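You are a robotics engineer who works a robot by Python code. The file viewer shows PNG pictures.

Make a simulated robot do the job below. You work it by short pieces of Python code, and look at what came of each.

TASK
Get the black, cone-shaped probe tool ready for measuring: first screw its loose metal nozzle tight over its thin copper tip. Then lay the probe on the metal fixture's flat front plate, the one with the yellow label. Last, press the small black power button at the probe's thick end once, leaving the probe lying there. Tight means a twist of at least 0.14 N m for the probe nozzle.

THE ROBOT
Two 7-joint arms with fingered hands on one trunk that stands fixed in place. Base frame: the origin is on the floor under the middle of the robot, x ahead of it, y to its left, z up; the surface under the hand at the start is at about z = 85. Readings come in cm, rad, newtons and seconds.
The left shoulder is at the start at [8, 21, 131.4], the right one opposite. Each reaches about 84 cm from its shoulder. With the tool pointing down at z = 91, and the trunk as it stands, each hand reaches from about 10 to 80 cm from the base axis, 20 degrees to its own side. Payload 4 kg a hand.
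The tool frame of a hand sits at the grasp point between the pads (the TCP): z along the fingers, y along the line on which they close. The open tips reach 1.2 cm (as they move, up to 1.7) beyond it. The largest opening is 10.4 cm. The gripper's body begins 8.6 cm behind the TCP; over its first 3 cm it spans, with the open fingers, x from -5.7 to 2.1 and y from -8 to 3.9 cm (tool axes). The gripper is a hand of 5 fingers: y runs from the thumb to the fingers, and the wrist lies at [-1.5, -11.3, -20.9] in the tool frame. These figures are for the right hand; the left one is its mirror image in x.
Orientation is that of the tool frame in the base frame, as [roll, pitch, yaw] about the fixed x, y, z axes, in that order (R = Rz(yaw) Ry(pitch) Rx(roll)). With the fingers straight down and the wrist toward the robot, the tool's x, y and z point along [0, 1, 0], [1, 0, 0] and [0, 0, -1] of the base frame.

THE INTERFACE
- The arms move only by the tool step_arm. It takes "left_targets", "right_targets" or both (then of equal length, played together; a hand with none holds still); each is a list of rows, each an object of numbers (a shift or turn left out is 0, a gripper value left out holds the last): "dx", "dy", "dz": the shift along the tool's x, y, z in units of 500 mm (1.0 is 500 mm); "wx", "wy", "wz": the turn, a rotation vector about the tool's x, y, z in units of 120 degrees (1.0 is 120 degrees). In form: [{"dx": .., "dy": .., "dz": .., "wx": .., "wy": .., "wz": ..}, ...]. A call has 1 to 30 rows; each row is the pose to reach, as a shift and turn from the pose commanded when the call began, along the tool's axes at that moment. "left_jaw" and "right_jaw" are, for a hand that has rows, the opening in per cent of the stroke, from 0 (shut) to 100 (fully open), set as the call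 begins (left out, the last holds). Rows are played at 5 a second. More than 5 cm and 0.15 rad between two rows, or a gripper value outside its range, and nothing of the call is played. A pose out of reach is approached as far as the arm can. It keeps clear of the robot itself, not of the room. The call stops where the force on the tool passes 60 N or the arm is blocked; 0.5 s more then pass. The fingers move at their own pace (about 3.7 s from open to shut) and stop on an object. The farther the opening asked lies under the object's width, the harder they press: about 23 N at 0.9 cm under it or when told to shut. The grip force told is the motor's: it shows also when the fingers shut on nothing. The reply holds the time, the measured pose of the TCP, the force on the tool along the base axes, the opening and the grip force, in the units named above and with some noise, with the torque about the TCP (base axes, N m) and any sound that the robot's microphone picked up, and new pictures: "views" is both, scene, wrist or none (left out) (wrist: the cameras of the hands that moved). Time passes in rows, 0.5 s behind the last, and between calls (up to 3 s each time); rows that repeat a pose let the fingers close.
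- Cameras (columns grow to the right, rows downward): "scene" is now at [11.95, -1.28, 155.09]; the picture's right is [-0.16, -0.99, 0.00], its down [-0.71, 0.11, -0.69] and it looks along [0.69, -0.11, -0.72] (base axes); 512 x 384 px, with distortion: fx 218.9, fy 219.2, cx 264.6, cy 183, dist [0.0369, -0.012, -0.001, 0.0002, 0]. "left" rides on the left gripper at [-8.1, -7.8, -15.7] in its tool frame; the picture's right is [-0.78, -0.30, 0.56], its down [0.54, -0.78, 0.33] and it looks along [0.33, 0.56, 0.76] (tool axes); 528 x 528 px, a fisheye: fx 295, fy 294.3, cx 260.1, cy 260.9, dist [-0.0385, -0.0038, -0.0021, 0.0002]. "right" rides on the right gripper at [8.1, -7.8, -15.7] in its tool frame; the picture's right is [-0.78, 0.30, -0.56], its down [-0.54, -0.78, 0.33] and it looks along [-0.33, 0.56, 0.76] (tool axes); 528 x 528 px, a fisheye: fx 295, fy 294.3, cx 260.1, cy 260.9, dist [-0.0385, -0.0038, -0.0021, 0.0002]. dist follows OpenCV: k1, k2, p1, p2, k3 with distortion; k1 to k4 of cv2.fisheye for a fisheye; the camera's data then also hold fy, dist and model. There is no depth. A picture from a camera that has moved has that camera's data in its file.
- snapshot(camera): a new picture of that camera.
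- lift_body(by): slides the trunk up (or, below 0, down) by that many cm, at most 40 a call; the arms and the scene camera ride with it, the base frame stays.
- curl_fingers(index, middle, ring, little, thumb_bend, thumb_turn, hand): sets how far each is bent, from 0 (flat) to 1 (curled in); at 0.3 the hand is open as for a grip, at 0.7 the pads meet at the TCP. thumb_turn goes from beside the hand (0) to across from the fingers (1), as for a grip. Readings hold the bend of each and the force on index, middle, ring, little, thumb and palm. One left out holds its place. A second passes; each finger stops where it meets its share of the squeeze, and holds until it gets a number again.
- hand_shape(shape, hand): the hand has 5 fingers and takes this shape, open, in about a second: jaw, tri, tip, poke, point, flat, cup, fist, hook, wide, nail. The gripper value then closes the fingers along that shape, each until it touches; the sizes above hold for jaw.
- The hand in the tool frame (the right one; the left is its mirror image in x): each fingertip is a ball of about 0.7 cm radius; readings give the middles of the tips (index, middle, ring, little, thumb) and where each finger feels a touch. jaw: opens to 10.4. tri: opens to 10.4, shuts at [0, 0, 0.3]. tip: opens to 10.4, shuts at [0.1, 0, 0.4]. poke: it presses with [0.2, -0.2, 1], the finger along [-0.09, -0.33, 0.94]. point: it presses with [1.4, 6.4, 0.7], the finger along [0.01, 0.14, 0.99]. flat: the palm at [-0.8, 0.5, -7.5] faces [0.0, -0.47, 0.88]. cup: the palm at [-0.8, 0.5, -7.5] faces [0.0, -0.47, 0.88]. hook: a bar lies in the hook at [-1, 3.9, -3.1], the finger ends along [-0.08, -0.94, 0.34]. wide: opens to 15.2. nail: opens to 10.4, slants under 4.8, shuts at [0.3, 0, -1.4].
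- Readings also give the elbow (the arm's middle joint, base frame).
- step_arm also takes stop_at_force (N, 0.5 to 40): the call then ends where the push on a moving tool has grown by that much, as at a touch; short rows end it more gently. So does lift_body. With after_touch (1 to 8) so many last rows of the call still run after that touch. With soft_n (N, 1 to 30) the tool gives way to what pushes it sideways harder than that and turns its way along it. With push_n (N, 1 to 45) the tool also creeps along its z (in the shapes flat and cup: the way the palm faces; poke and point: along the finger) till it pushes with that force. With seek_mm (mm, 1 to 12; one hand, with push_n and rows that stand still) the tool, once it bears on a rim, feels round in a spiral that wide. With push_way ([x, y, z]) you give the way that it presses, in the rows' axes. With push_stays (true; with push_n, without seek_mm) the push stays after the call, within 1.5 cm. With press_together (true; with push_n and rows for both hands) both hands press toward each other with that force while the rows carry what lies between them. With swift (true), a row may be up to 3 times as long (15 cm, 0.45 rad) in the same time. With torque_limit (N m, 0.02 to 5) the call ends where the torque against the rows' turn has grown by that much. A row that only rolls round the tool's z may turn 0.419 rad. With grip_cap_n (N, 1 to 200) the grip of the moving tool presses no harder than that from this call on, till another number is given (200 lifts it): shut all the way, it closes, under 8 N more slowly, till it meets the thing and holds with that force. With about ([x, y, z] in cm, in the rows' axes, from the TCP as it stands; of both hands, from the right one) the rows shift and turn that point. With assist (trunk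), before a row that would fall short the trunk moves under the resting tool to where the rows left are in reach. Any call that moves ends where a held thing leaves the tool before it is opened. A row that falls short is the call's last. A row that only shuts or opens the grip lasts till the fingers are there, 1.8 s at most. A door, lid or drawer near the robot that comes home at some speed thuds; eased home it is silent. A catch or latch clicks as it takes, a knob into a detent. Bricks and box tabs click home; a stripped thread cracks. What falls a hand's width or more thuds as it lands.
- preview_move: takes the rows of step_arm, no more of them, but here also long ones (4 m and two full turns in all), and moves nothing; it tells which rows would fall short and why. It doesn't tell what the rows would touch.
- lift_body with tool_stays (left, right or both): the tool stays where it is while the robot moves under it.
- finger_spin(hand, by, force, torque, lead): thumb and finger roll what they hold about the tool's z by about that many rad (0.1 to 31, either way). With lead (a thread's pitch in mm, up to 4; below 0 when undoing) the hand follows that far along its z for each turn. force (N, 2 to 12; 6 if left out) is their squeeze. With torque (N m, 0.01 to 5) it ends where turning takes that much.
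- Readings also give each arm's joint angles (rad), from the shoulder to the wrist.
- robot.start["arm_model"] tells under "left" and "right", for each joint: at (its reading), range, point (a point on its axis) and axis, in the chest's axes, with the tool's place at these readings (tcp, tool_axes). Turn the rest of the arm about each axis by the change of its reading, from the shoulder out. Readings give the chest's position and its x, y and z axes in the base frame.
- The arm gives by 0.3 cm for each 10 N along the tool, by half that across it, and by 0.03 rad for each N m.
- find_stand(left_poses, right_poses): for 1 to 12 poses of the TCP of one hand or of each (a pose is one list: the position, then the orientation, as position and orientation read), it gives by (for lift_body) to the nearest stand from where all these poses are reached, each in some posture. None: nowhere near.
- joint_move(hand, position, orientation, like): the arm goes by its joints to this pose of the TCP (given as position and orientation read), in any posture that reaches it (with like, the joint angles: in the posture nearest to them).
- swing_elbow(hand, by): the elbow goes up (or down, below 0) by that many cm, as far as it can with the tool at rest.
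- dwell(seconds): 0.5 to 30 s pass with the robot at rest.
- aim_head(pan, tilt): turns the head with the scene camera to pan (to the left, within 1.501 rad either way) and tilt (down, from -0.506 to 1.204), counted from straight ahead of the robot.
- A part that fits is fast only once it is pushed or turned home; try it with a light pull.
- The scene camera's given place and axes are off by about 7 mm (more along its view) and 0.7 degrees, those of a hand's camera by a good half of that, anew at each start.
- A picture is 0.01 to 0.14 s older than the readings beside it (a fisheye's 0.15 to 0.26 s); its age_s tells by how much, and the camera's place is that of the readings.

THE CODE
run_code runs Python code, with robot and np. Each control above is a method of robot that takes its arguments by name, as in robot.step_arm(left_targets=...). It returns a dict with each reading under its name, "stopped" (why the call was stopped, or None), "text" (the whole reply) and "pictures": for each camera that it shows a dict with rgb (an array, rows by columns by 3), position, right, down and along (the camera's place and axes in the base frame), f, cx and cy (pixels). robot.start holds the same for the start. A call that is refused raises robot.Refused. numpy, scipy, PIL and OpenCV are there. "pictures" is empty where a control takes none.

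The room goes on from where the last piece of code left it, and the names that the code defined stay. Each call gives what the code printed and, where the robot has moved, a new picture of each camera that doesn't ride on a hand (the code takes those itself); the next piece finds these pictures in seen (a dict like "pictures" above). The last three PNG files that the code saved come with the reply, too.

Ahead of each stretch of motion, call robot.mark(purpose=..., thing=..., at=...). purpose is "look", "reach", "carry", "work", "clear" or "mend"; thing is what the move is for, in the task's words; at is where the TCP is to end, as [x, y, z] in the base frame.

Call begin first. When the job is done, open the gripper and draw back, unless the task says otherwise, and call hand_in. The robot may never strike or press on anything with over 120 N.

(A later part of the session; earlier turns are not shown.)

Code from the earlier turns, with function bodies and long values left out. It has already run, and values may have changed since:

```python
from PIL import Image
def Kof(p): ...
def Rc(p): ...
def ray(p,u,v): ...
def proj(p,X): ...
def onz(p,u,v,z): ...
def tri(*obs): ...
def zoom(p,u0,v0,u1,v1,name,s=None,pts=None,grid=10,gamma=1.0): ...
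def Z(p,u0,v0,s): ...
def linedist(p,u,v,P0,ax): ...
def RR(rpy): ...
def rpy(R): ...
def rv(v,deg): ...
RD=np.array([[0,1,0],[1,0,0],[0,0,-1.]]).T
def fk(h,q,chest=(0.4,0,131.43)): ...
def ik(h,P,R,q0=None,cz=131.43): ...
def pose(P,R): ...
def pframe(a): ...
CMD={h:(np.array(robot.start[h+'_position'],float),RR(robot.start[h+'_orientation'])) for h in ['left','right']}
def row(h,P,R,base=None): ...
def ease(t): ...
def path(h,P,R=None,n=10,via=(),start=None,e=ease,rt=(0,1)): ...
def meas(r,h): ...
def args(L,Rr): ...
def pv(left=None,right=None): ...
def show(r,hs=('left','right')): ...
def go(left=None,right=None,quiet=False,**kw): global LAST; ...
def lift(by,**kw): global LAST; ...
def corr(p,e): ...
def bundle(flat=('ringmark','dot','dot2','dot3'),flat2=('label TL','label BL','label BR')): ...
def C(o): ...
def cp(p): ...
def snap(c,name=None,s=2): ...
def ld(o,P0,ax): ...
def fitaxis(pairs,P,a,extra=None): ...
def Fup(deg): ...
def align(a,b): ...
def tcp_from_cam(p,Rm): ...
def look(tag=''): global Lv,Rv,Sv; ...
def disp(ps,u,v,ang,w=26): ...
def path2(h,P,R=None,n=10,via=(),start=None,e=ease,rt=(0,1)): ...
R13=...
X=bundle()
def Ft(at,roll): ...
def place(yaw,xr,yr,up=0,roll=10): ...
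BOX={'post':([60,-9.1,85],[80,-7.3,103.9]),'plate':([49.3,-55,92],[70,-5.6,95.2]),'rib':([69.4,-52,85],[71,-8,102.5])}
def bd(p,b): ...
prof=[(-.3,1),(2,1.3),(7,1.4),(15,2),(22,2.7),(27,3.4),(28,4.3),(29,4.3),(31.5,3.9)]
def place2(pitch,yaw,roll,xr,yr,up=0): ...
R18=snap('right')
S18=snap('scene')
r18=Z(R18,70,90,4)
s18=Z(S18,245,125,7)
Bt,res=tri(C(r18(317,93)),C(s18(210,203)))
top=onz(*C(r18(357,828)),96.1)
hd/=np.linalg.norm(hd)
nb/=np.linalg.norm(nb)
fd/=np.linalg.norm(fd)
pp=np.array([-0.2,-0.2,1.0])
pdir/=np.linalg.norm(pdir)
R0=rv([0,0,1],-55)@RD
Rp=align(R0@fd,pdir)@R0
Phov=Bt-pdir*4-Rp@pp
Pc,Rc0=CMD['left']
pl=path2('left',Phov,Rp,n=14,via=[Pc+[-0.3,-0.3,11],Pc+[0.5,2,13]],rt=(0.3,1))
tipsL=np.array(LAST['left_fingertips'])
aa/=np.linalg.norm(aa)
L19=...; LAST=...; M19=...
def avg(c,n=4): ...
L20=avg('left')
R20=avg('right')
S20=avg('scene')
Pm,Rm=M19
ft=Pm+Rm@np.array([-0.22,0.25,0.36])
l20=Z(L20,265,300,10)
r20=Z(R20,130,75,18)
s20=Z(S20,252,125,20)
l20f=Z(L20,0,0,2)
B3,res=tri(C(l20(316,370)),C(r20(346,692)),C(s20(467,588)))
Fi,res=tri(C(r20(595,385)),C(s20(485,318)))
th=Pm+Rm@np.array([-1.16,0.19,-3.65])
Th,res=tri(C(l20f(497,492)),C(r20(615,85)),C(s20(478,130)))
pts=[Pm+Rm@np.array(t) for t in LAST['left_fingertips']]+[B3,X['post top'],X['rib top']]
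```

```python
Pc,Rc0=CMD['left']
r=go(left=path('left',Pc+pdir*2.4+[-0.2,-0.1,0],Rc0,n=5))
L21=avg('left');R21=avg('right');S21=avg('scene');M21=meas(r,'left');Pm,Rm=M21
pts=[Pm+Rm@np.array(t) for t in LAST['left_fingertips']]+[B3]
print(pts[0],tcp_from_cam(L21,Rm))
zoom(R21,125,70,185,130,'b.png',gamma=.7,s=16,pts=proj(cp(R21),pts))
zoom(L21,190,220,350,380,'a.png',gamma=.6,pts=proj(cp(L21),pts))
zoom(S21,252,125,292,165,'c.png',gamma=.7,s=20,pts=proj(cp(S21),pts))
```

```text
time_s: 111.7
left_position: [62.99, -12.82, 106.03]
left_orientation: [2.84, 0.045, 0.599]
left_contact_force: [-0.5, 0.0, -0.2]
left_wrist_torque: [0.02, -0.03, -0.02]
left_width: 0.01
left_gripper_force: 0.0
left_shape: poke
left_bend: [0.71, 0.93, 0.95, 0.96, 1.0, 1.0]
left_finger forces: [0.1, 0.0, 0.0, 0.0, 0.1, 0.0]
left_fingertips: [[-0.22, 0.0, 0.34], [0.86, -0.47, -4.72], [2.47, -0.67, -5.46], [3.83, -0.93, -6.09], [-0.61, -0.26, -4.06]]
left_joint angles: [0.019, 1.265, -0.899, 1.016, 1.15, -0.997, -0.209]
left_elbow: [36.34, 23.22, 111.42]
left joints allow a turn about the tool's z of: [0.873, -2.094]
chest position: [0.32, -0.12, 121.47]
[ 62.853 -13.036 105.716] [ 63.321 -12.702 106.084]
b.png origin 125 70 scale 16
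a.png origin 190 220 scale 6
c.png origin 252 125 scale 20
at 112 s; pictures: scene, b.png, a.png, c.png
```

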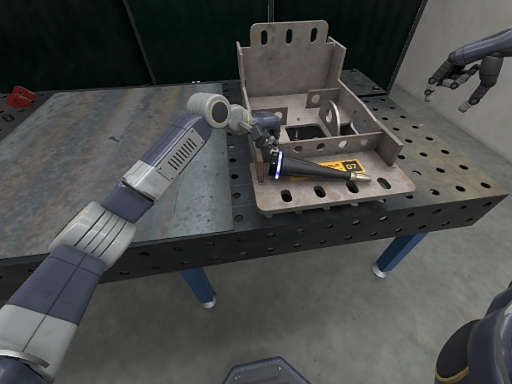

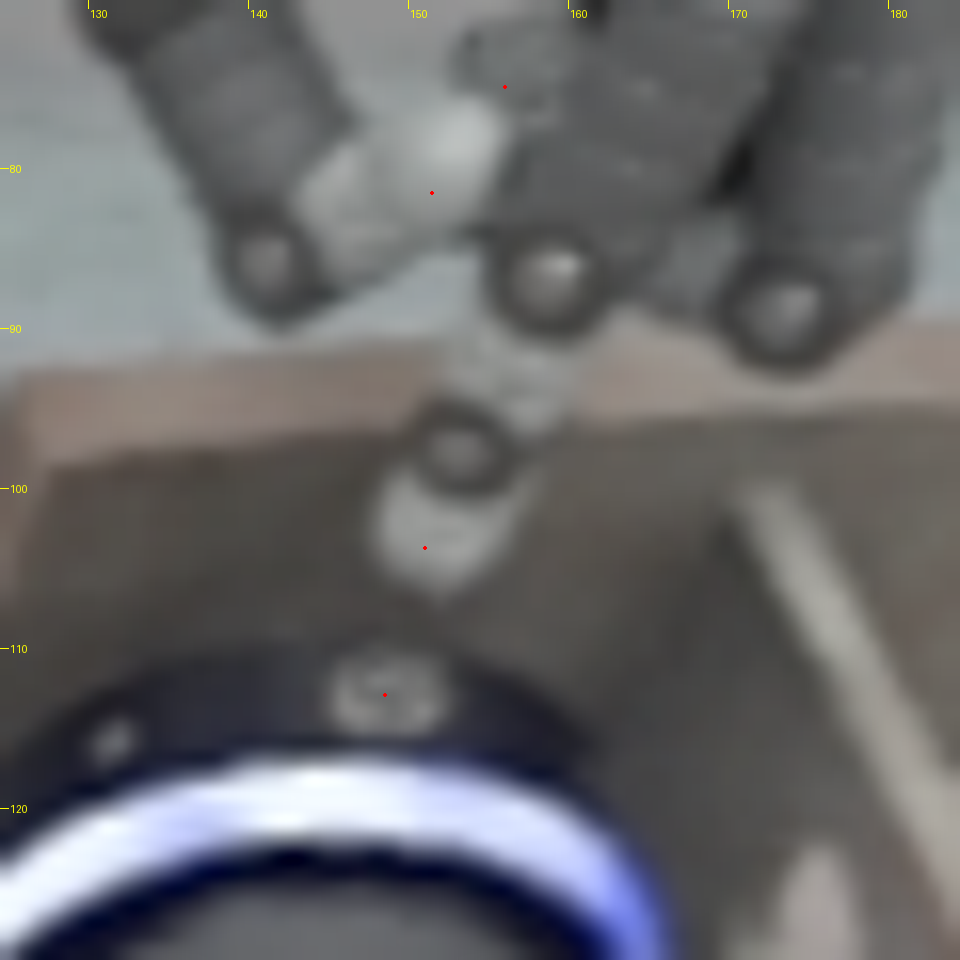

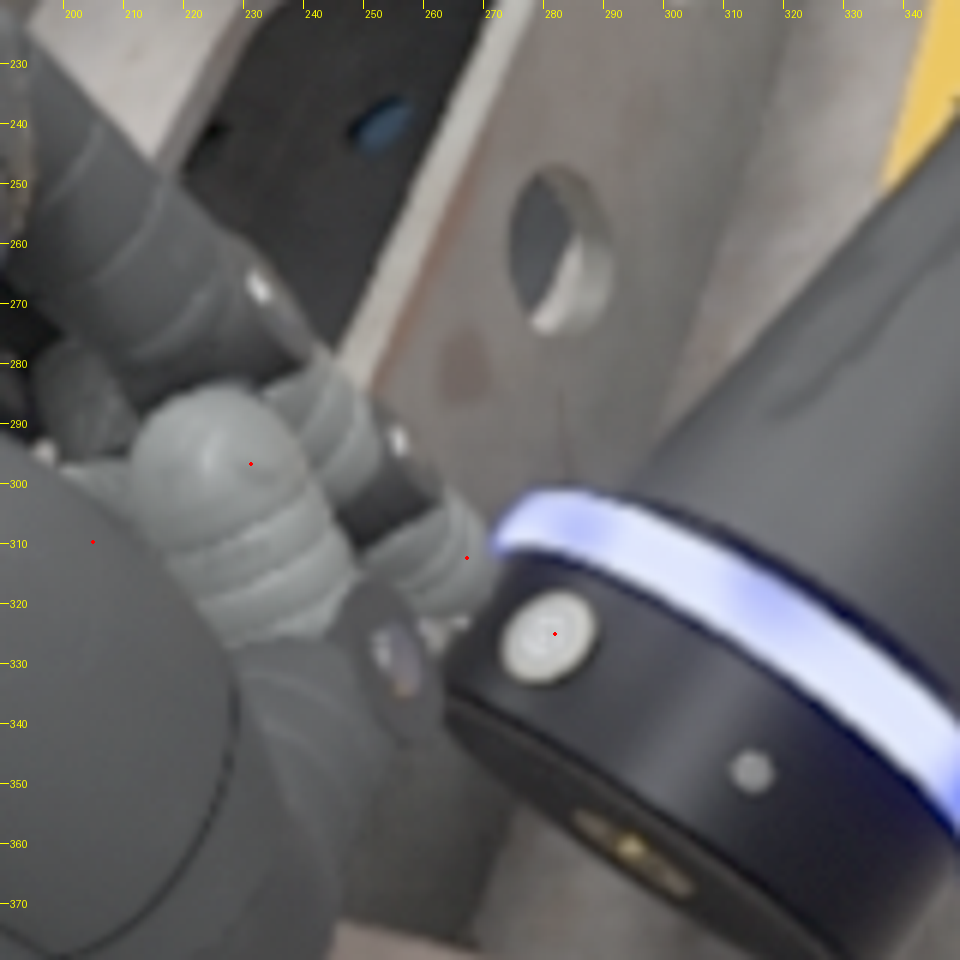

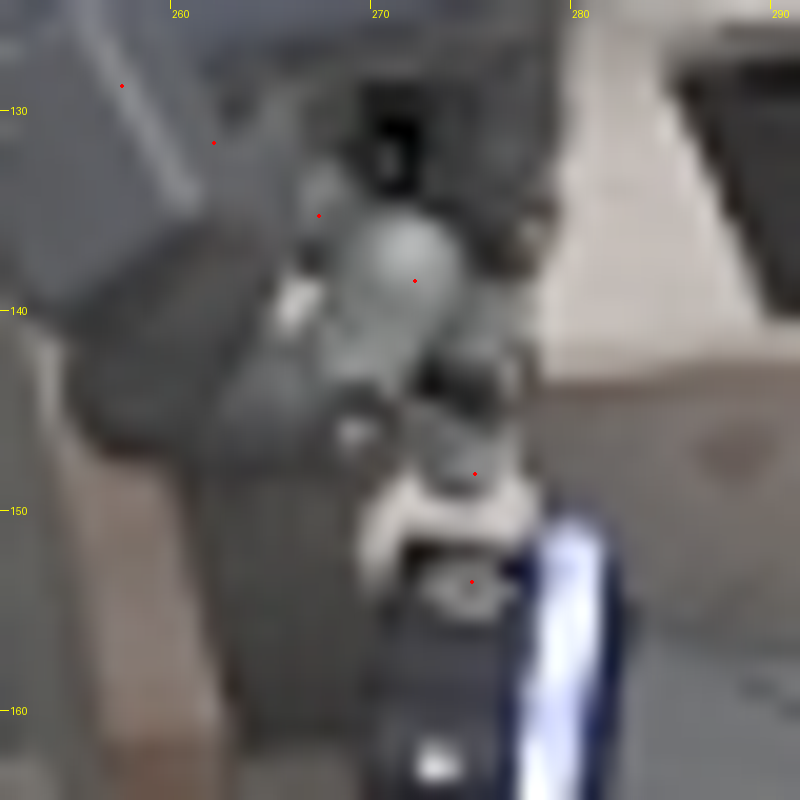

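```python
l21=Z(L21,190,220,6);r21=Z(R21,125,70,16);s21=Z(S21,252,125,20)
B4,res=tri(C(l21(547,636)),C(r21(387,696)),C(s21(468,590)));print('button',B4,res)
Fi,res=tri(C(l21(448,564)),C(r21(438,532)),C(s21(463,452)));print('index',Fi,res)
print('LR only',tri(C(l21(547,636)),C(r21(387,696)))[0],tri(C(l21(448,564)),C(r21(438,532)))[0])
Fk=tcp_from_cam(L21,Rm)+Rm@np.array([-0.22,0,0.34]);print('by cam pose',Fk)
for f_ in (Fi,Fk,pts[0]):
    d=B4-f_;print('along',d@pdir,'lateral',d-pdir*(d@pdir))
print(pdir,nb)
# display at the top of the left picture
zoom(L21,265,0,355,50,'a.png',s=10)
```

```text
button [ 63.19 -13.08 103.43] [0.09 0.02 0.09]
index [ 63.02 -12.9  105.87] [0.06 0.04 0.1 ]
LR only [ 63.2  -13.09 103.5 ] [ 63.01 -12.9  105.81]
by cam pose [ 63.184 -12.918 105.77 ]
along 2.4288937553031 lateral [ 0.132 -0.313 -0.015]
along 2.3270380489161973 lateral [-0.03  -0.289 -0.016]
along 2.2846988653222464 lateral [ 0.301 -0.169 -0.005]
[ 0.016  0.055 -0.998] [-0.031 -0.109  0.994]
a.png origin 265 0 scale 10
at 112 s; pictures: a.png
```

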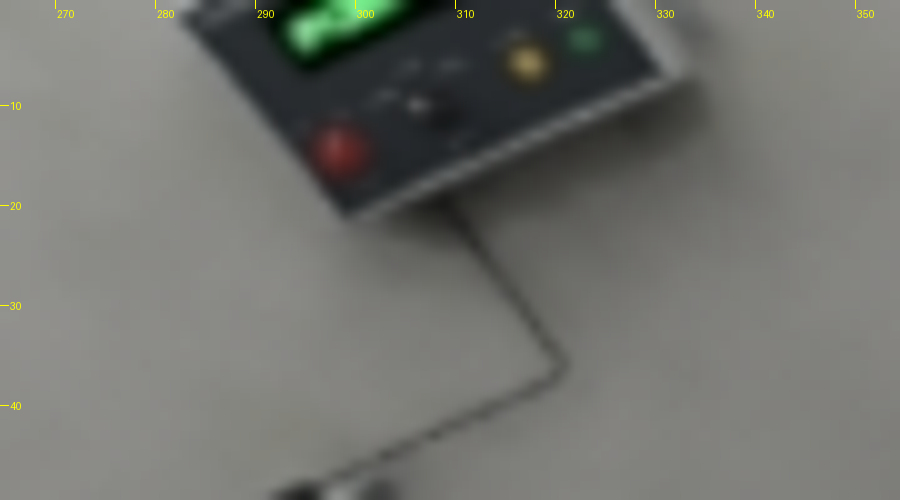

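```python
Pc,Rc0=CMD['left'];lat=np.array([0.13,-0.3,0])
ds=[1.1+0.12*i for i in range(14)]
pl=[(Pc+0.6*lat+pdir*0.4,Rc0),(Pc+lat+pdir*0.85,Rc0)]+[(Pc+lat+pdir*d_,Rc0) for d_ in ds]
end=pl[-1][0]
pl+=[(end-pdir*u,Rc0) for u in (0.8,2.2,3.8,5.2,6.0)]
robot.mark(purpose='work',thing='small black power button',at=[float(x) for x in Pc+lat+pdir*1.9])
r=go(left=pl,stop_at_force=6,after_touch=5)
L22=avg('left');R22=avg('right');S22=avg('scene');M22=meas(r,'left')
Image.fromarray(L22['rgb']).resize((1056,1056),Image.LANCZOS).save('l.png')
zoom(R22,70,40,290,320,'a.png',gamma=.7,s=4)
im=Image.new('RGB',(1400,500))
for i,p_ in enumerate([L20,L22]): im.paste(Image.fromarray(p_['rgb']).crop((275,0,345,50)).resize((700,500),Image.LANCZOS),(700*i,0))
im.save('b.png')
```

```text
time_s: 116.2
left_position: [63.26, -13.61, 110.1]
left_orientation: [2.835, 0.049, 0.597]
left_contact_force: [-0.5, -0.1, -0.2]
left_wrist_torque: [0.03, 0.03, 0.02]
left_width: 0.01
left_gripper_force: 0.1
left_shape: poke
left_bend: [0.71, 0.93, 0.95, 0.96, 1.0, 1.0]
left_finger forces: [0.0, 0.1, 0.0, 0.0, 0.0, 0.0]
left_fingertips: [[-0.17, 0.1, 0.34], [0.86, -0.47, -4.72], [2.47, -0.67, -5.46], [3.83, -0.93, -6.09], [-0.61, -0.26, -4.06]]
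left_joint angles: [-0.016, 1.342, -0.853, 0.983, 1.152, -1.058, -0.188]
left_elbow: [36.51, 22.33, 113.62]
left joints allow a turn about the tool's z of: [0.698, -1.92]
a touch in row 13; it went on from row 17
chest position: [0.32, -0.13, 121.47]
heard: click
a.png origin 70 40 scale 4
at 116 s; pictures: scene, l.png, a.png, b.png
```

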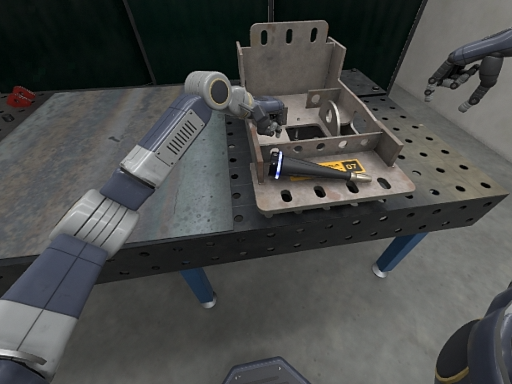

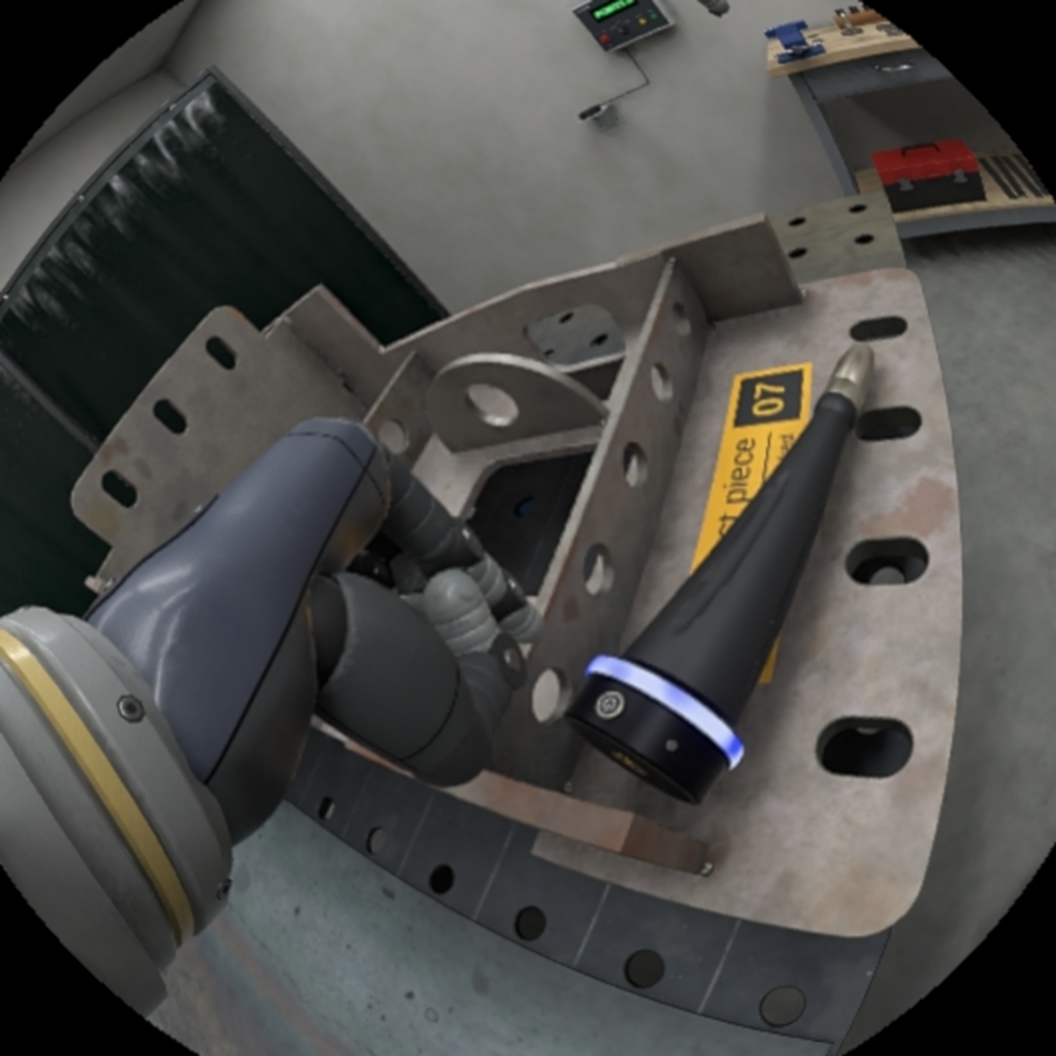

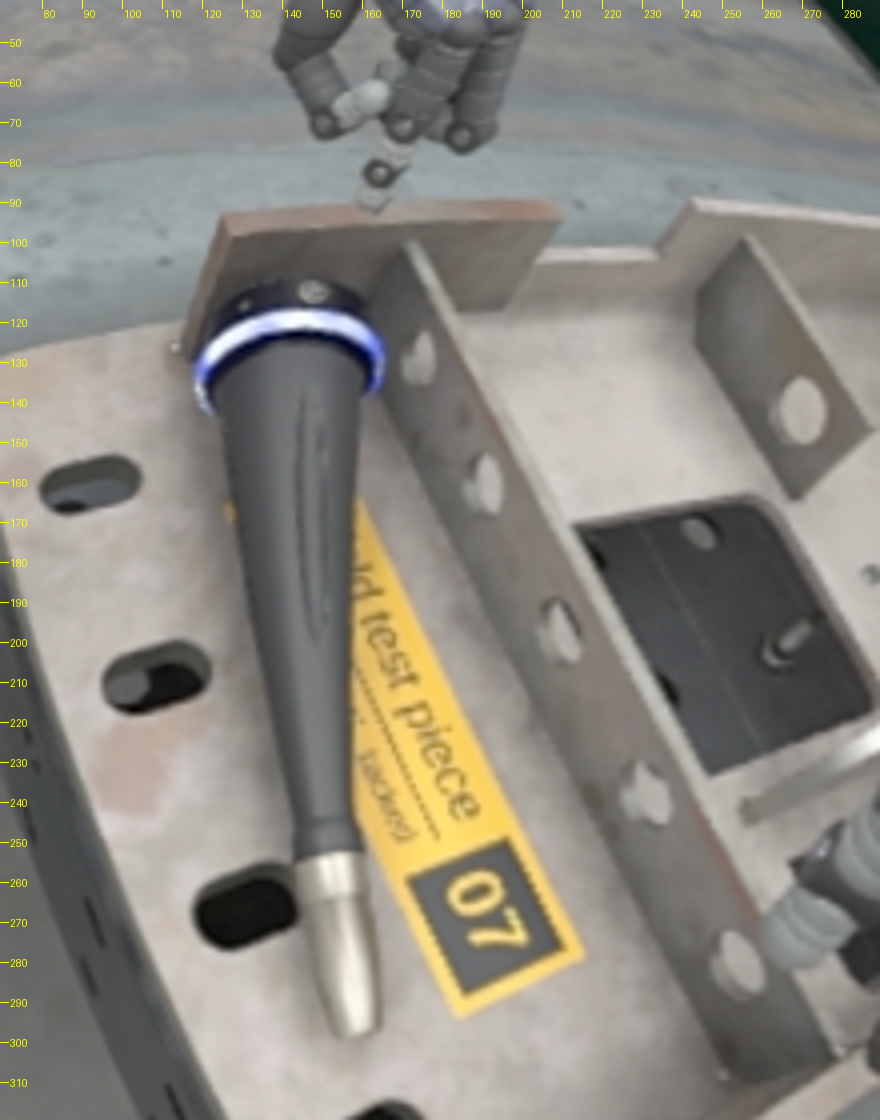

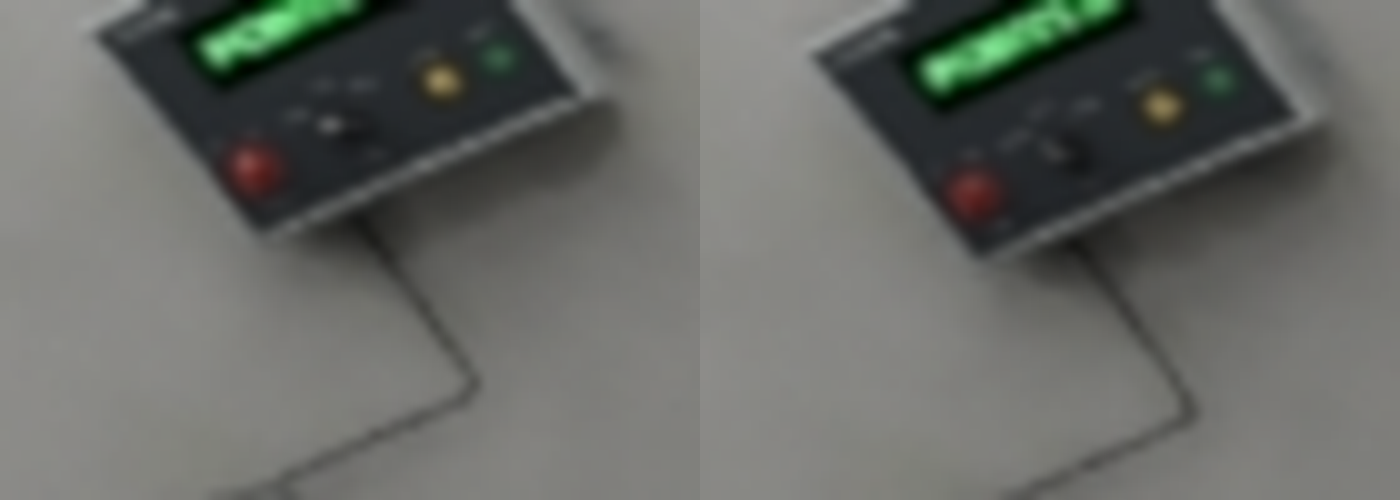

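```python
CMD['left']=M22
pl=path2('left',[55,8,119],CMD['left'][1],n=12,via=[M22[0]+[0,0,6]])
if pv(pl):
    robot.mark(purpose='clear',thing='black cone-shaped probe tool',at=[55,8,119])
    r=go(left=pl,quiet=True);print(r['stopped'],[l for l in r['text'].split('\n') if 'heard' in l])
    R23=snap('right')
    r=robot.hand_shape(shape='jaw',hand='left');LAST=r;show(r)
    L24=avg('left');R24=avg('right');S24=avg('scene')
    Image.fromarray(L24['rgb']).resize((1056,1056),Image.LANCZOS).save('l.png')
    im=Image.new('RGB',(1600,880))
    for i,p_ in enumerate([R20,R22,R23,R24]): im.paste(Image.fromarray(p_['rgb']).crop((100,90,200,310)).resize((400,880),Image.LANCZOS),(400*i,0))
    im.save('a.png')
    zoom(S24,235,105,425,225,'b.png',gamma=.8,grid=0)
```

```text
every row is in reach
left fingertips at the last pose, as now bent (base frame): [[54.9, 7.9, 119.0], [54.9, 10.3, 123.5], [56.0, 11.7, 124.1], [56.9, 12.7, 124.6], [53.8, 9.2, 123.1]]
None []
time_s: 119.8
left_position: [54.95, 8.28, 119.13]
left_orientation: [2.842, 0.052, 0.598]
left_contact_force: [-0.6, -0.6, 0.1]
left_wrist_torque: [0.0, 0.02, -0.01]
left_width: 9.58
left_gripper_force: 0.1
left_shape: jaw
left_bend: [0.34, 0.36, 0.37, 0.43, 0.32, 0.97]
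left_finger forces: [0.1, 0.1, 0.0, 0.1, 0.0, 0.1]
left_fingertips: [[-0.4, 5.17, 0.59], [1.14, 5.23, 0.54], [2.76, 4.97, 0.16], [4.35, 4.62, -1.46], [0.02, -5.74, 0.31]]
left_joint angles: [0.534, 1.335, -0.67, 1.485, 1.419, -1.492, -0.19]
left_elbow: [32.43, 36.41, 113.04]
right_position: [51.61, -47.68, 121.89]
right_orientation: [3.138, -0.005, 2.173]
right_contact_force: [-0.3, 1.1, -0.2]
right_wrist_torque: [0.04, 0.03, 0.01]
right_width: 5.01
right_gripper_force: 0.0
right_shape: tip
right_bend: [0.5, 0.93, 0.95, 0.96, 0.5, 1.0]
right_finger forces: [0.0, 0.0, 0.0, 0.1, 0.0, 0.0]
right_fingertips: [[0.06, 3.16, 0.37], [-0.89, -0.35, -4.72], [-2.43, -0.67, -5.48], [-3.57, -0.89, -6.22], [0.0, -3.26, 0.32]]
right_joint angles: [1.033, 1.649, -0.6, 0.826, 1.429, -1.873, -0.752]
right_elbow: [22.14, -47.55, 122.28]
chest position: [0.39, -0.12, 121.54]
b.png origin 235 105 scale 5
at 120 s; pictures: scene, l.png, a.png, b.png
```

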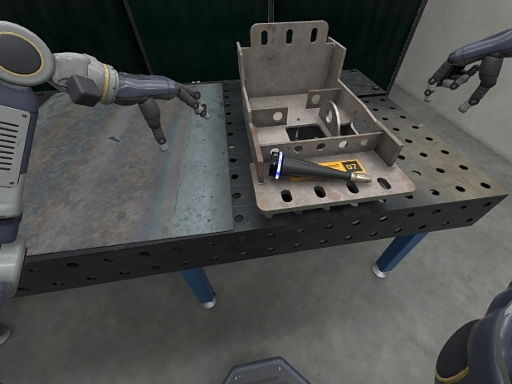

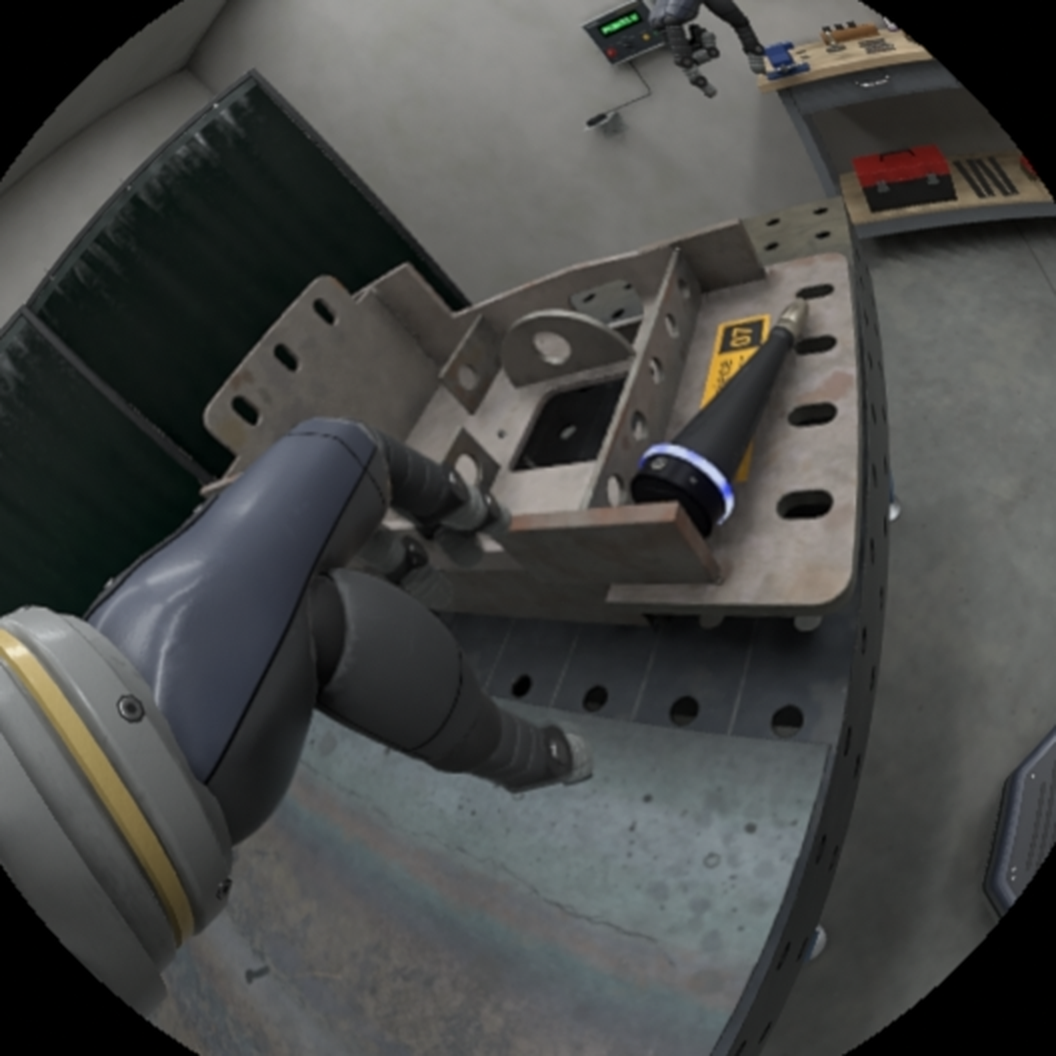

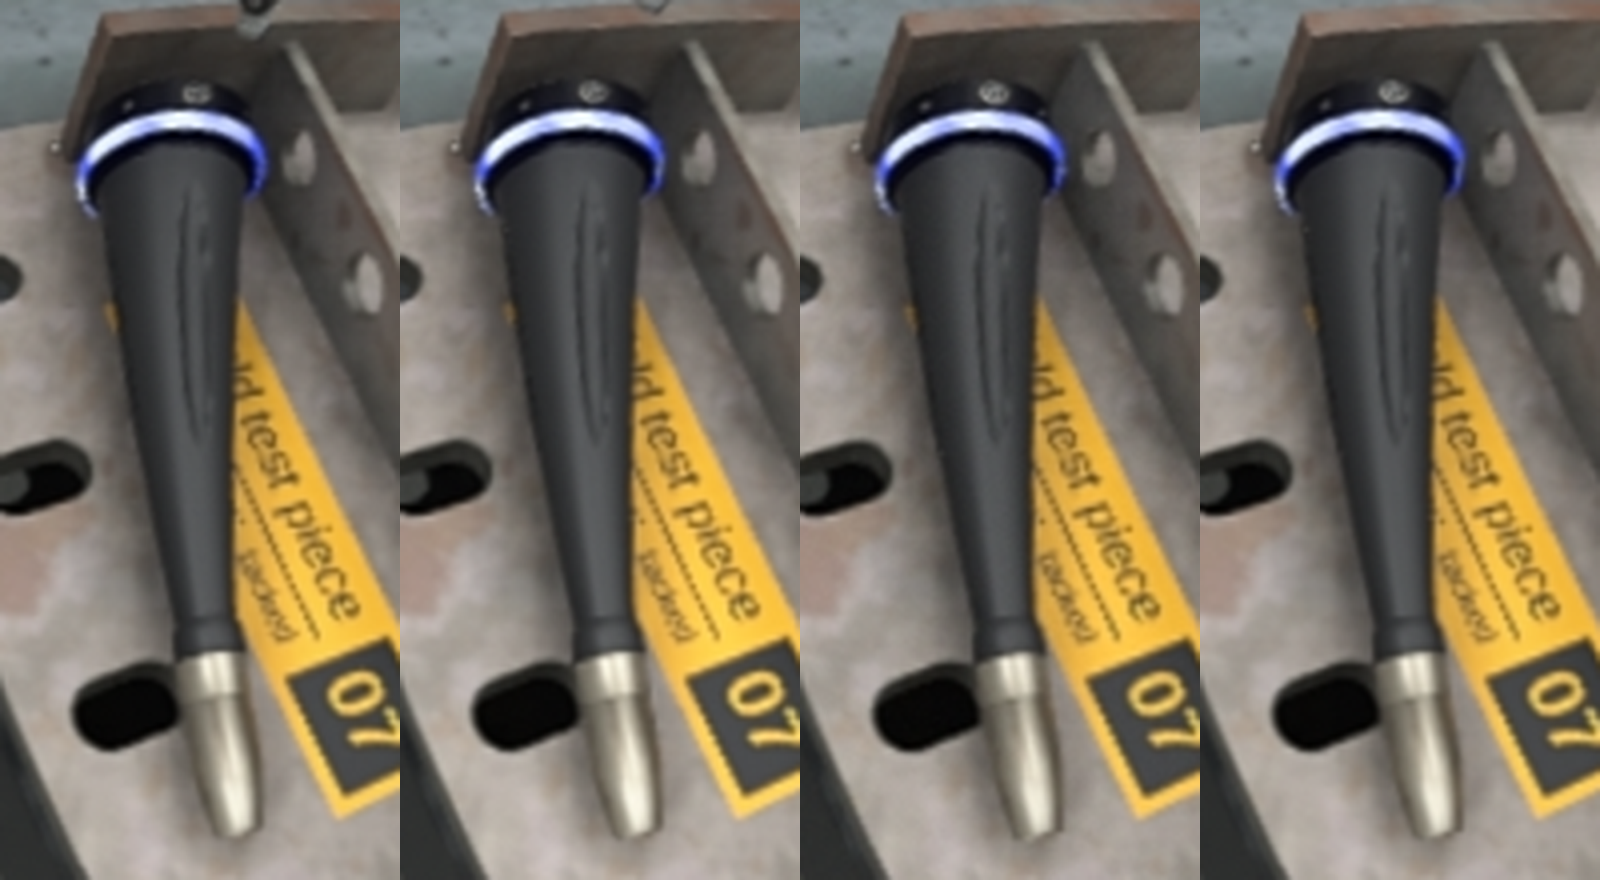

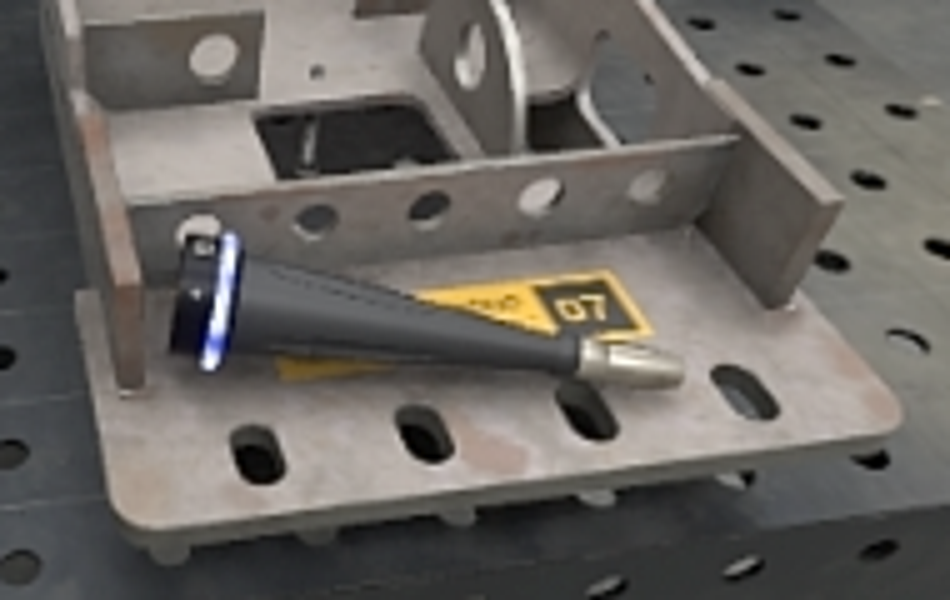

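Request:
hand_in()

```text
Handed in.
```

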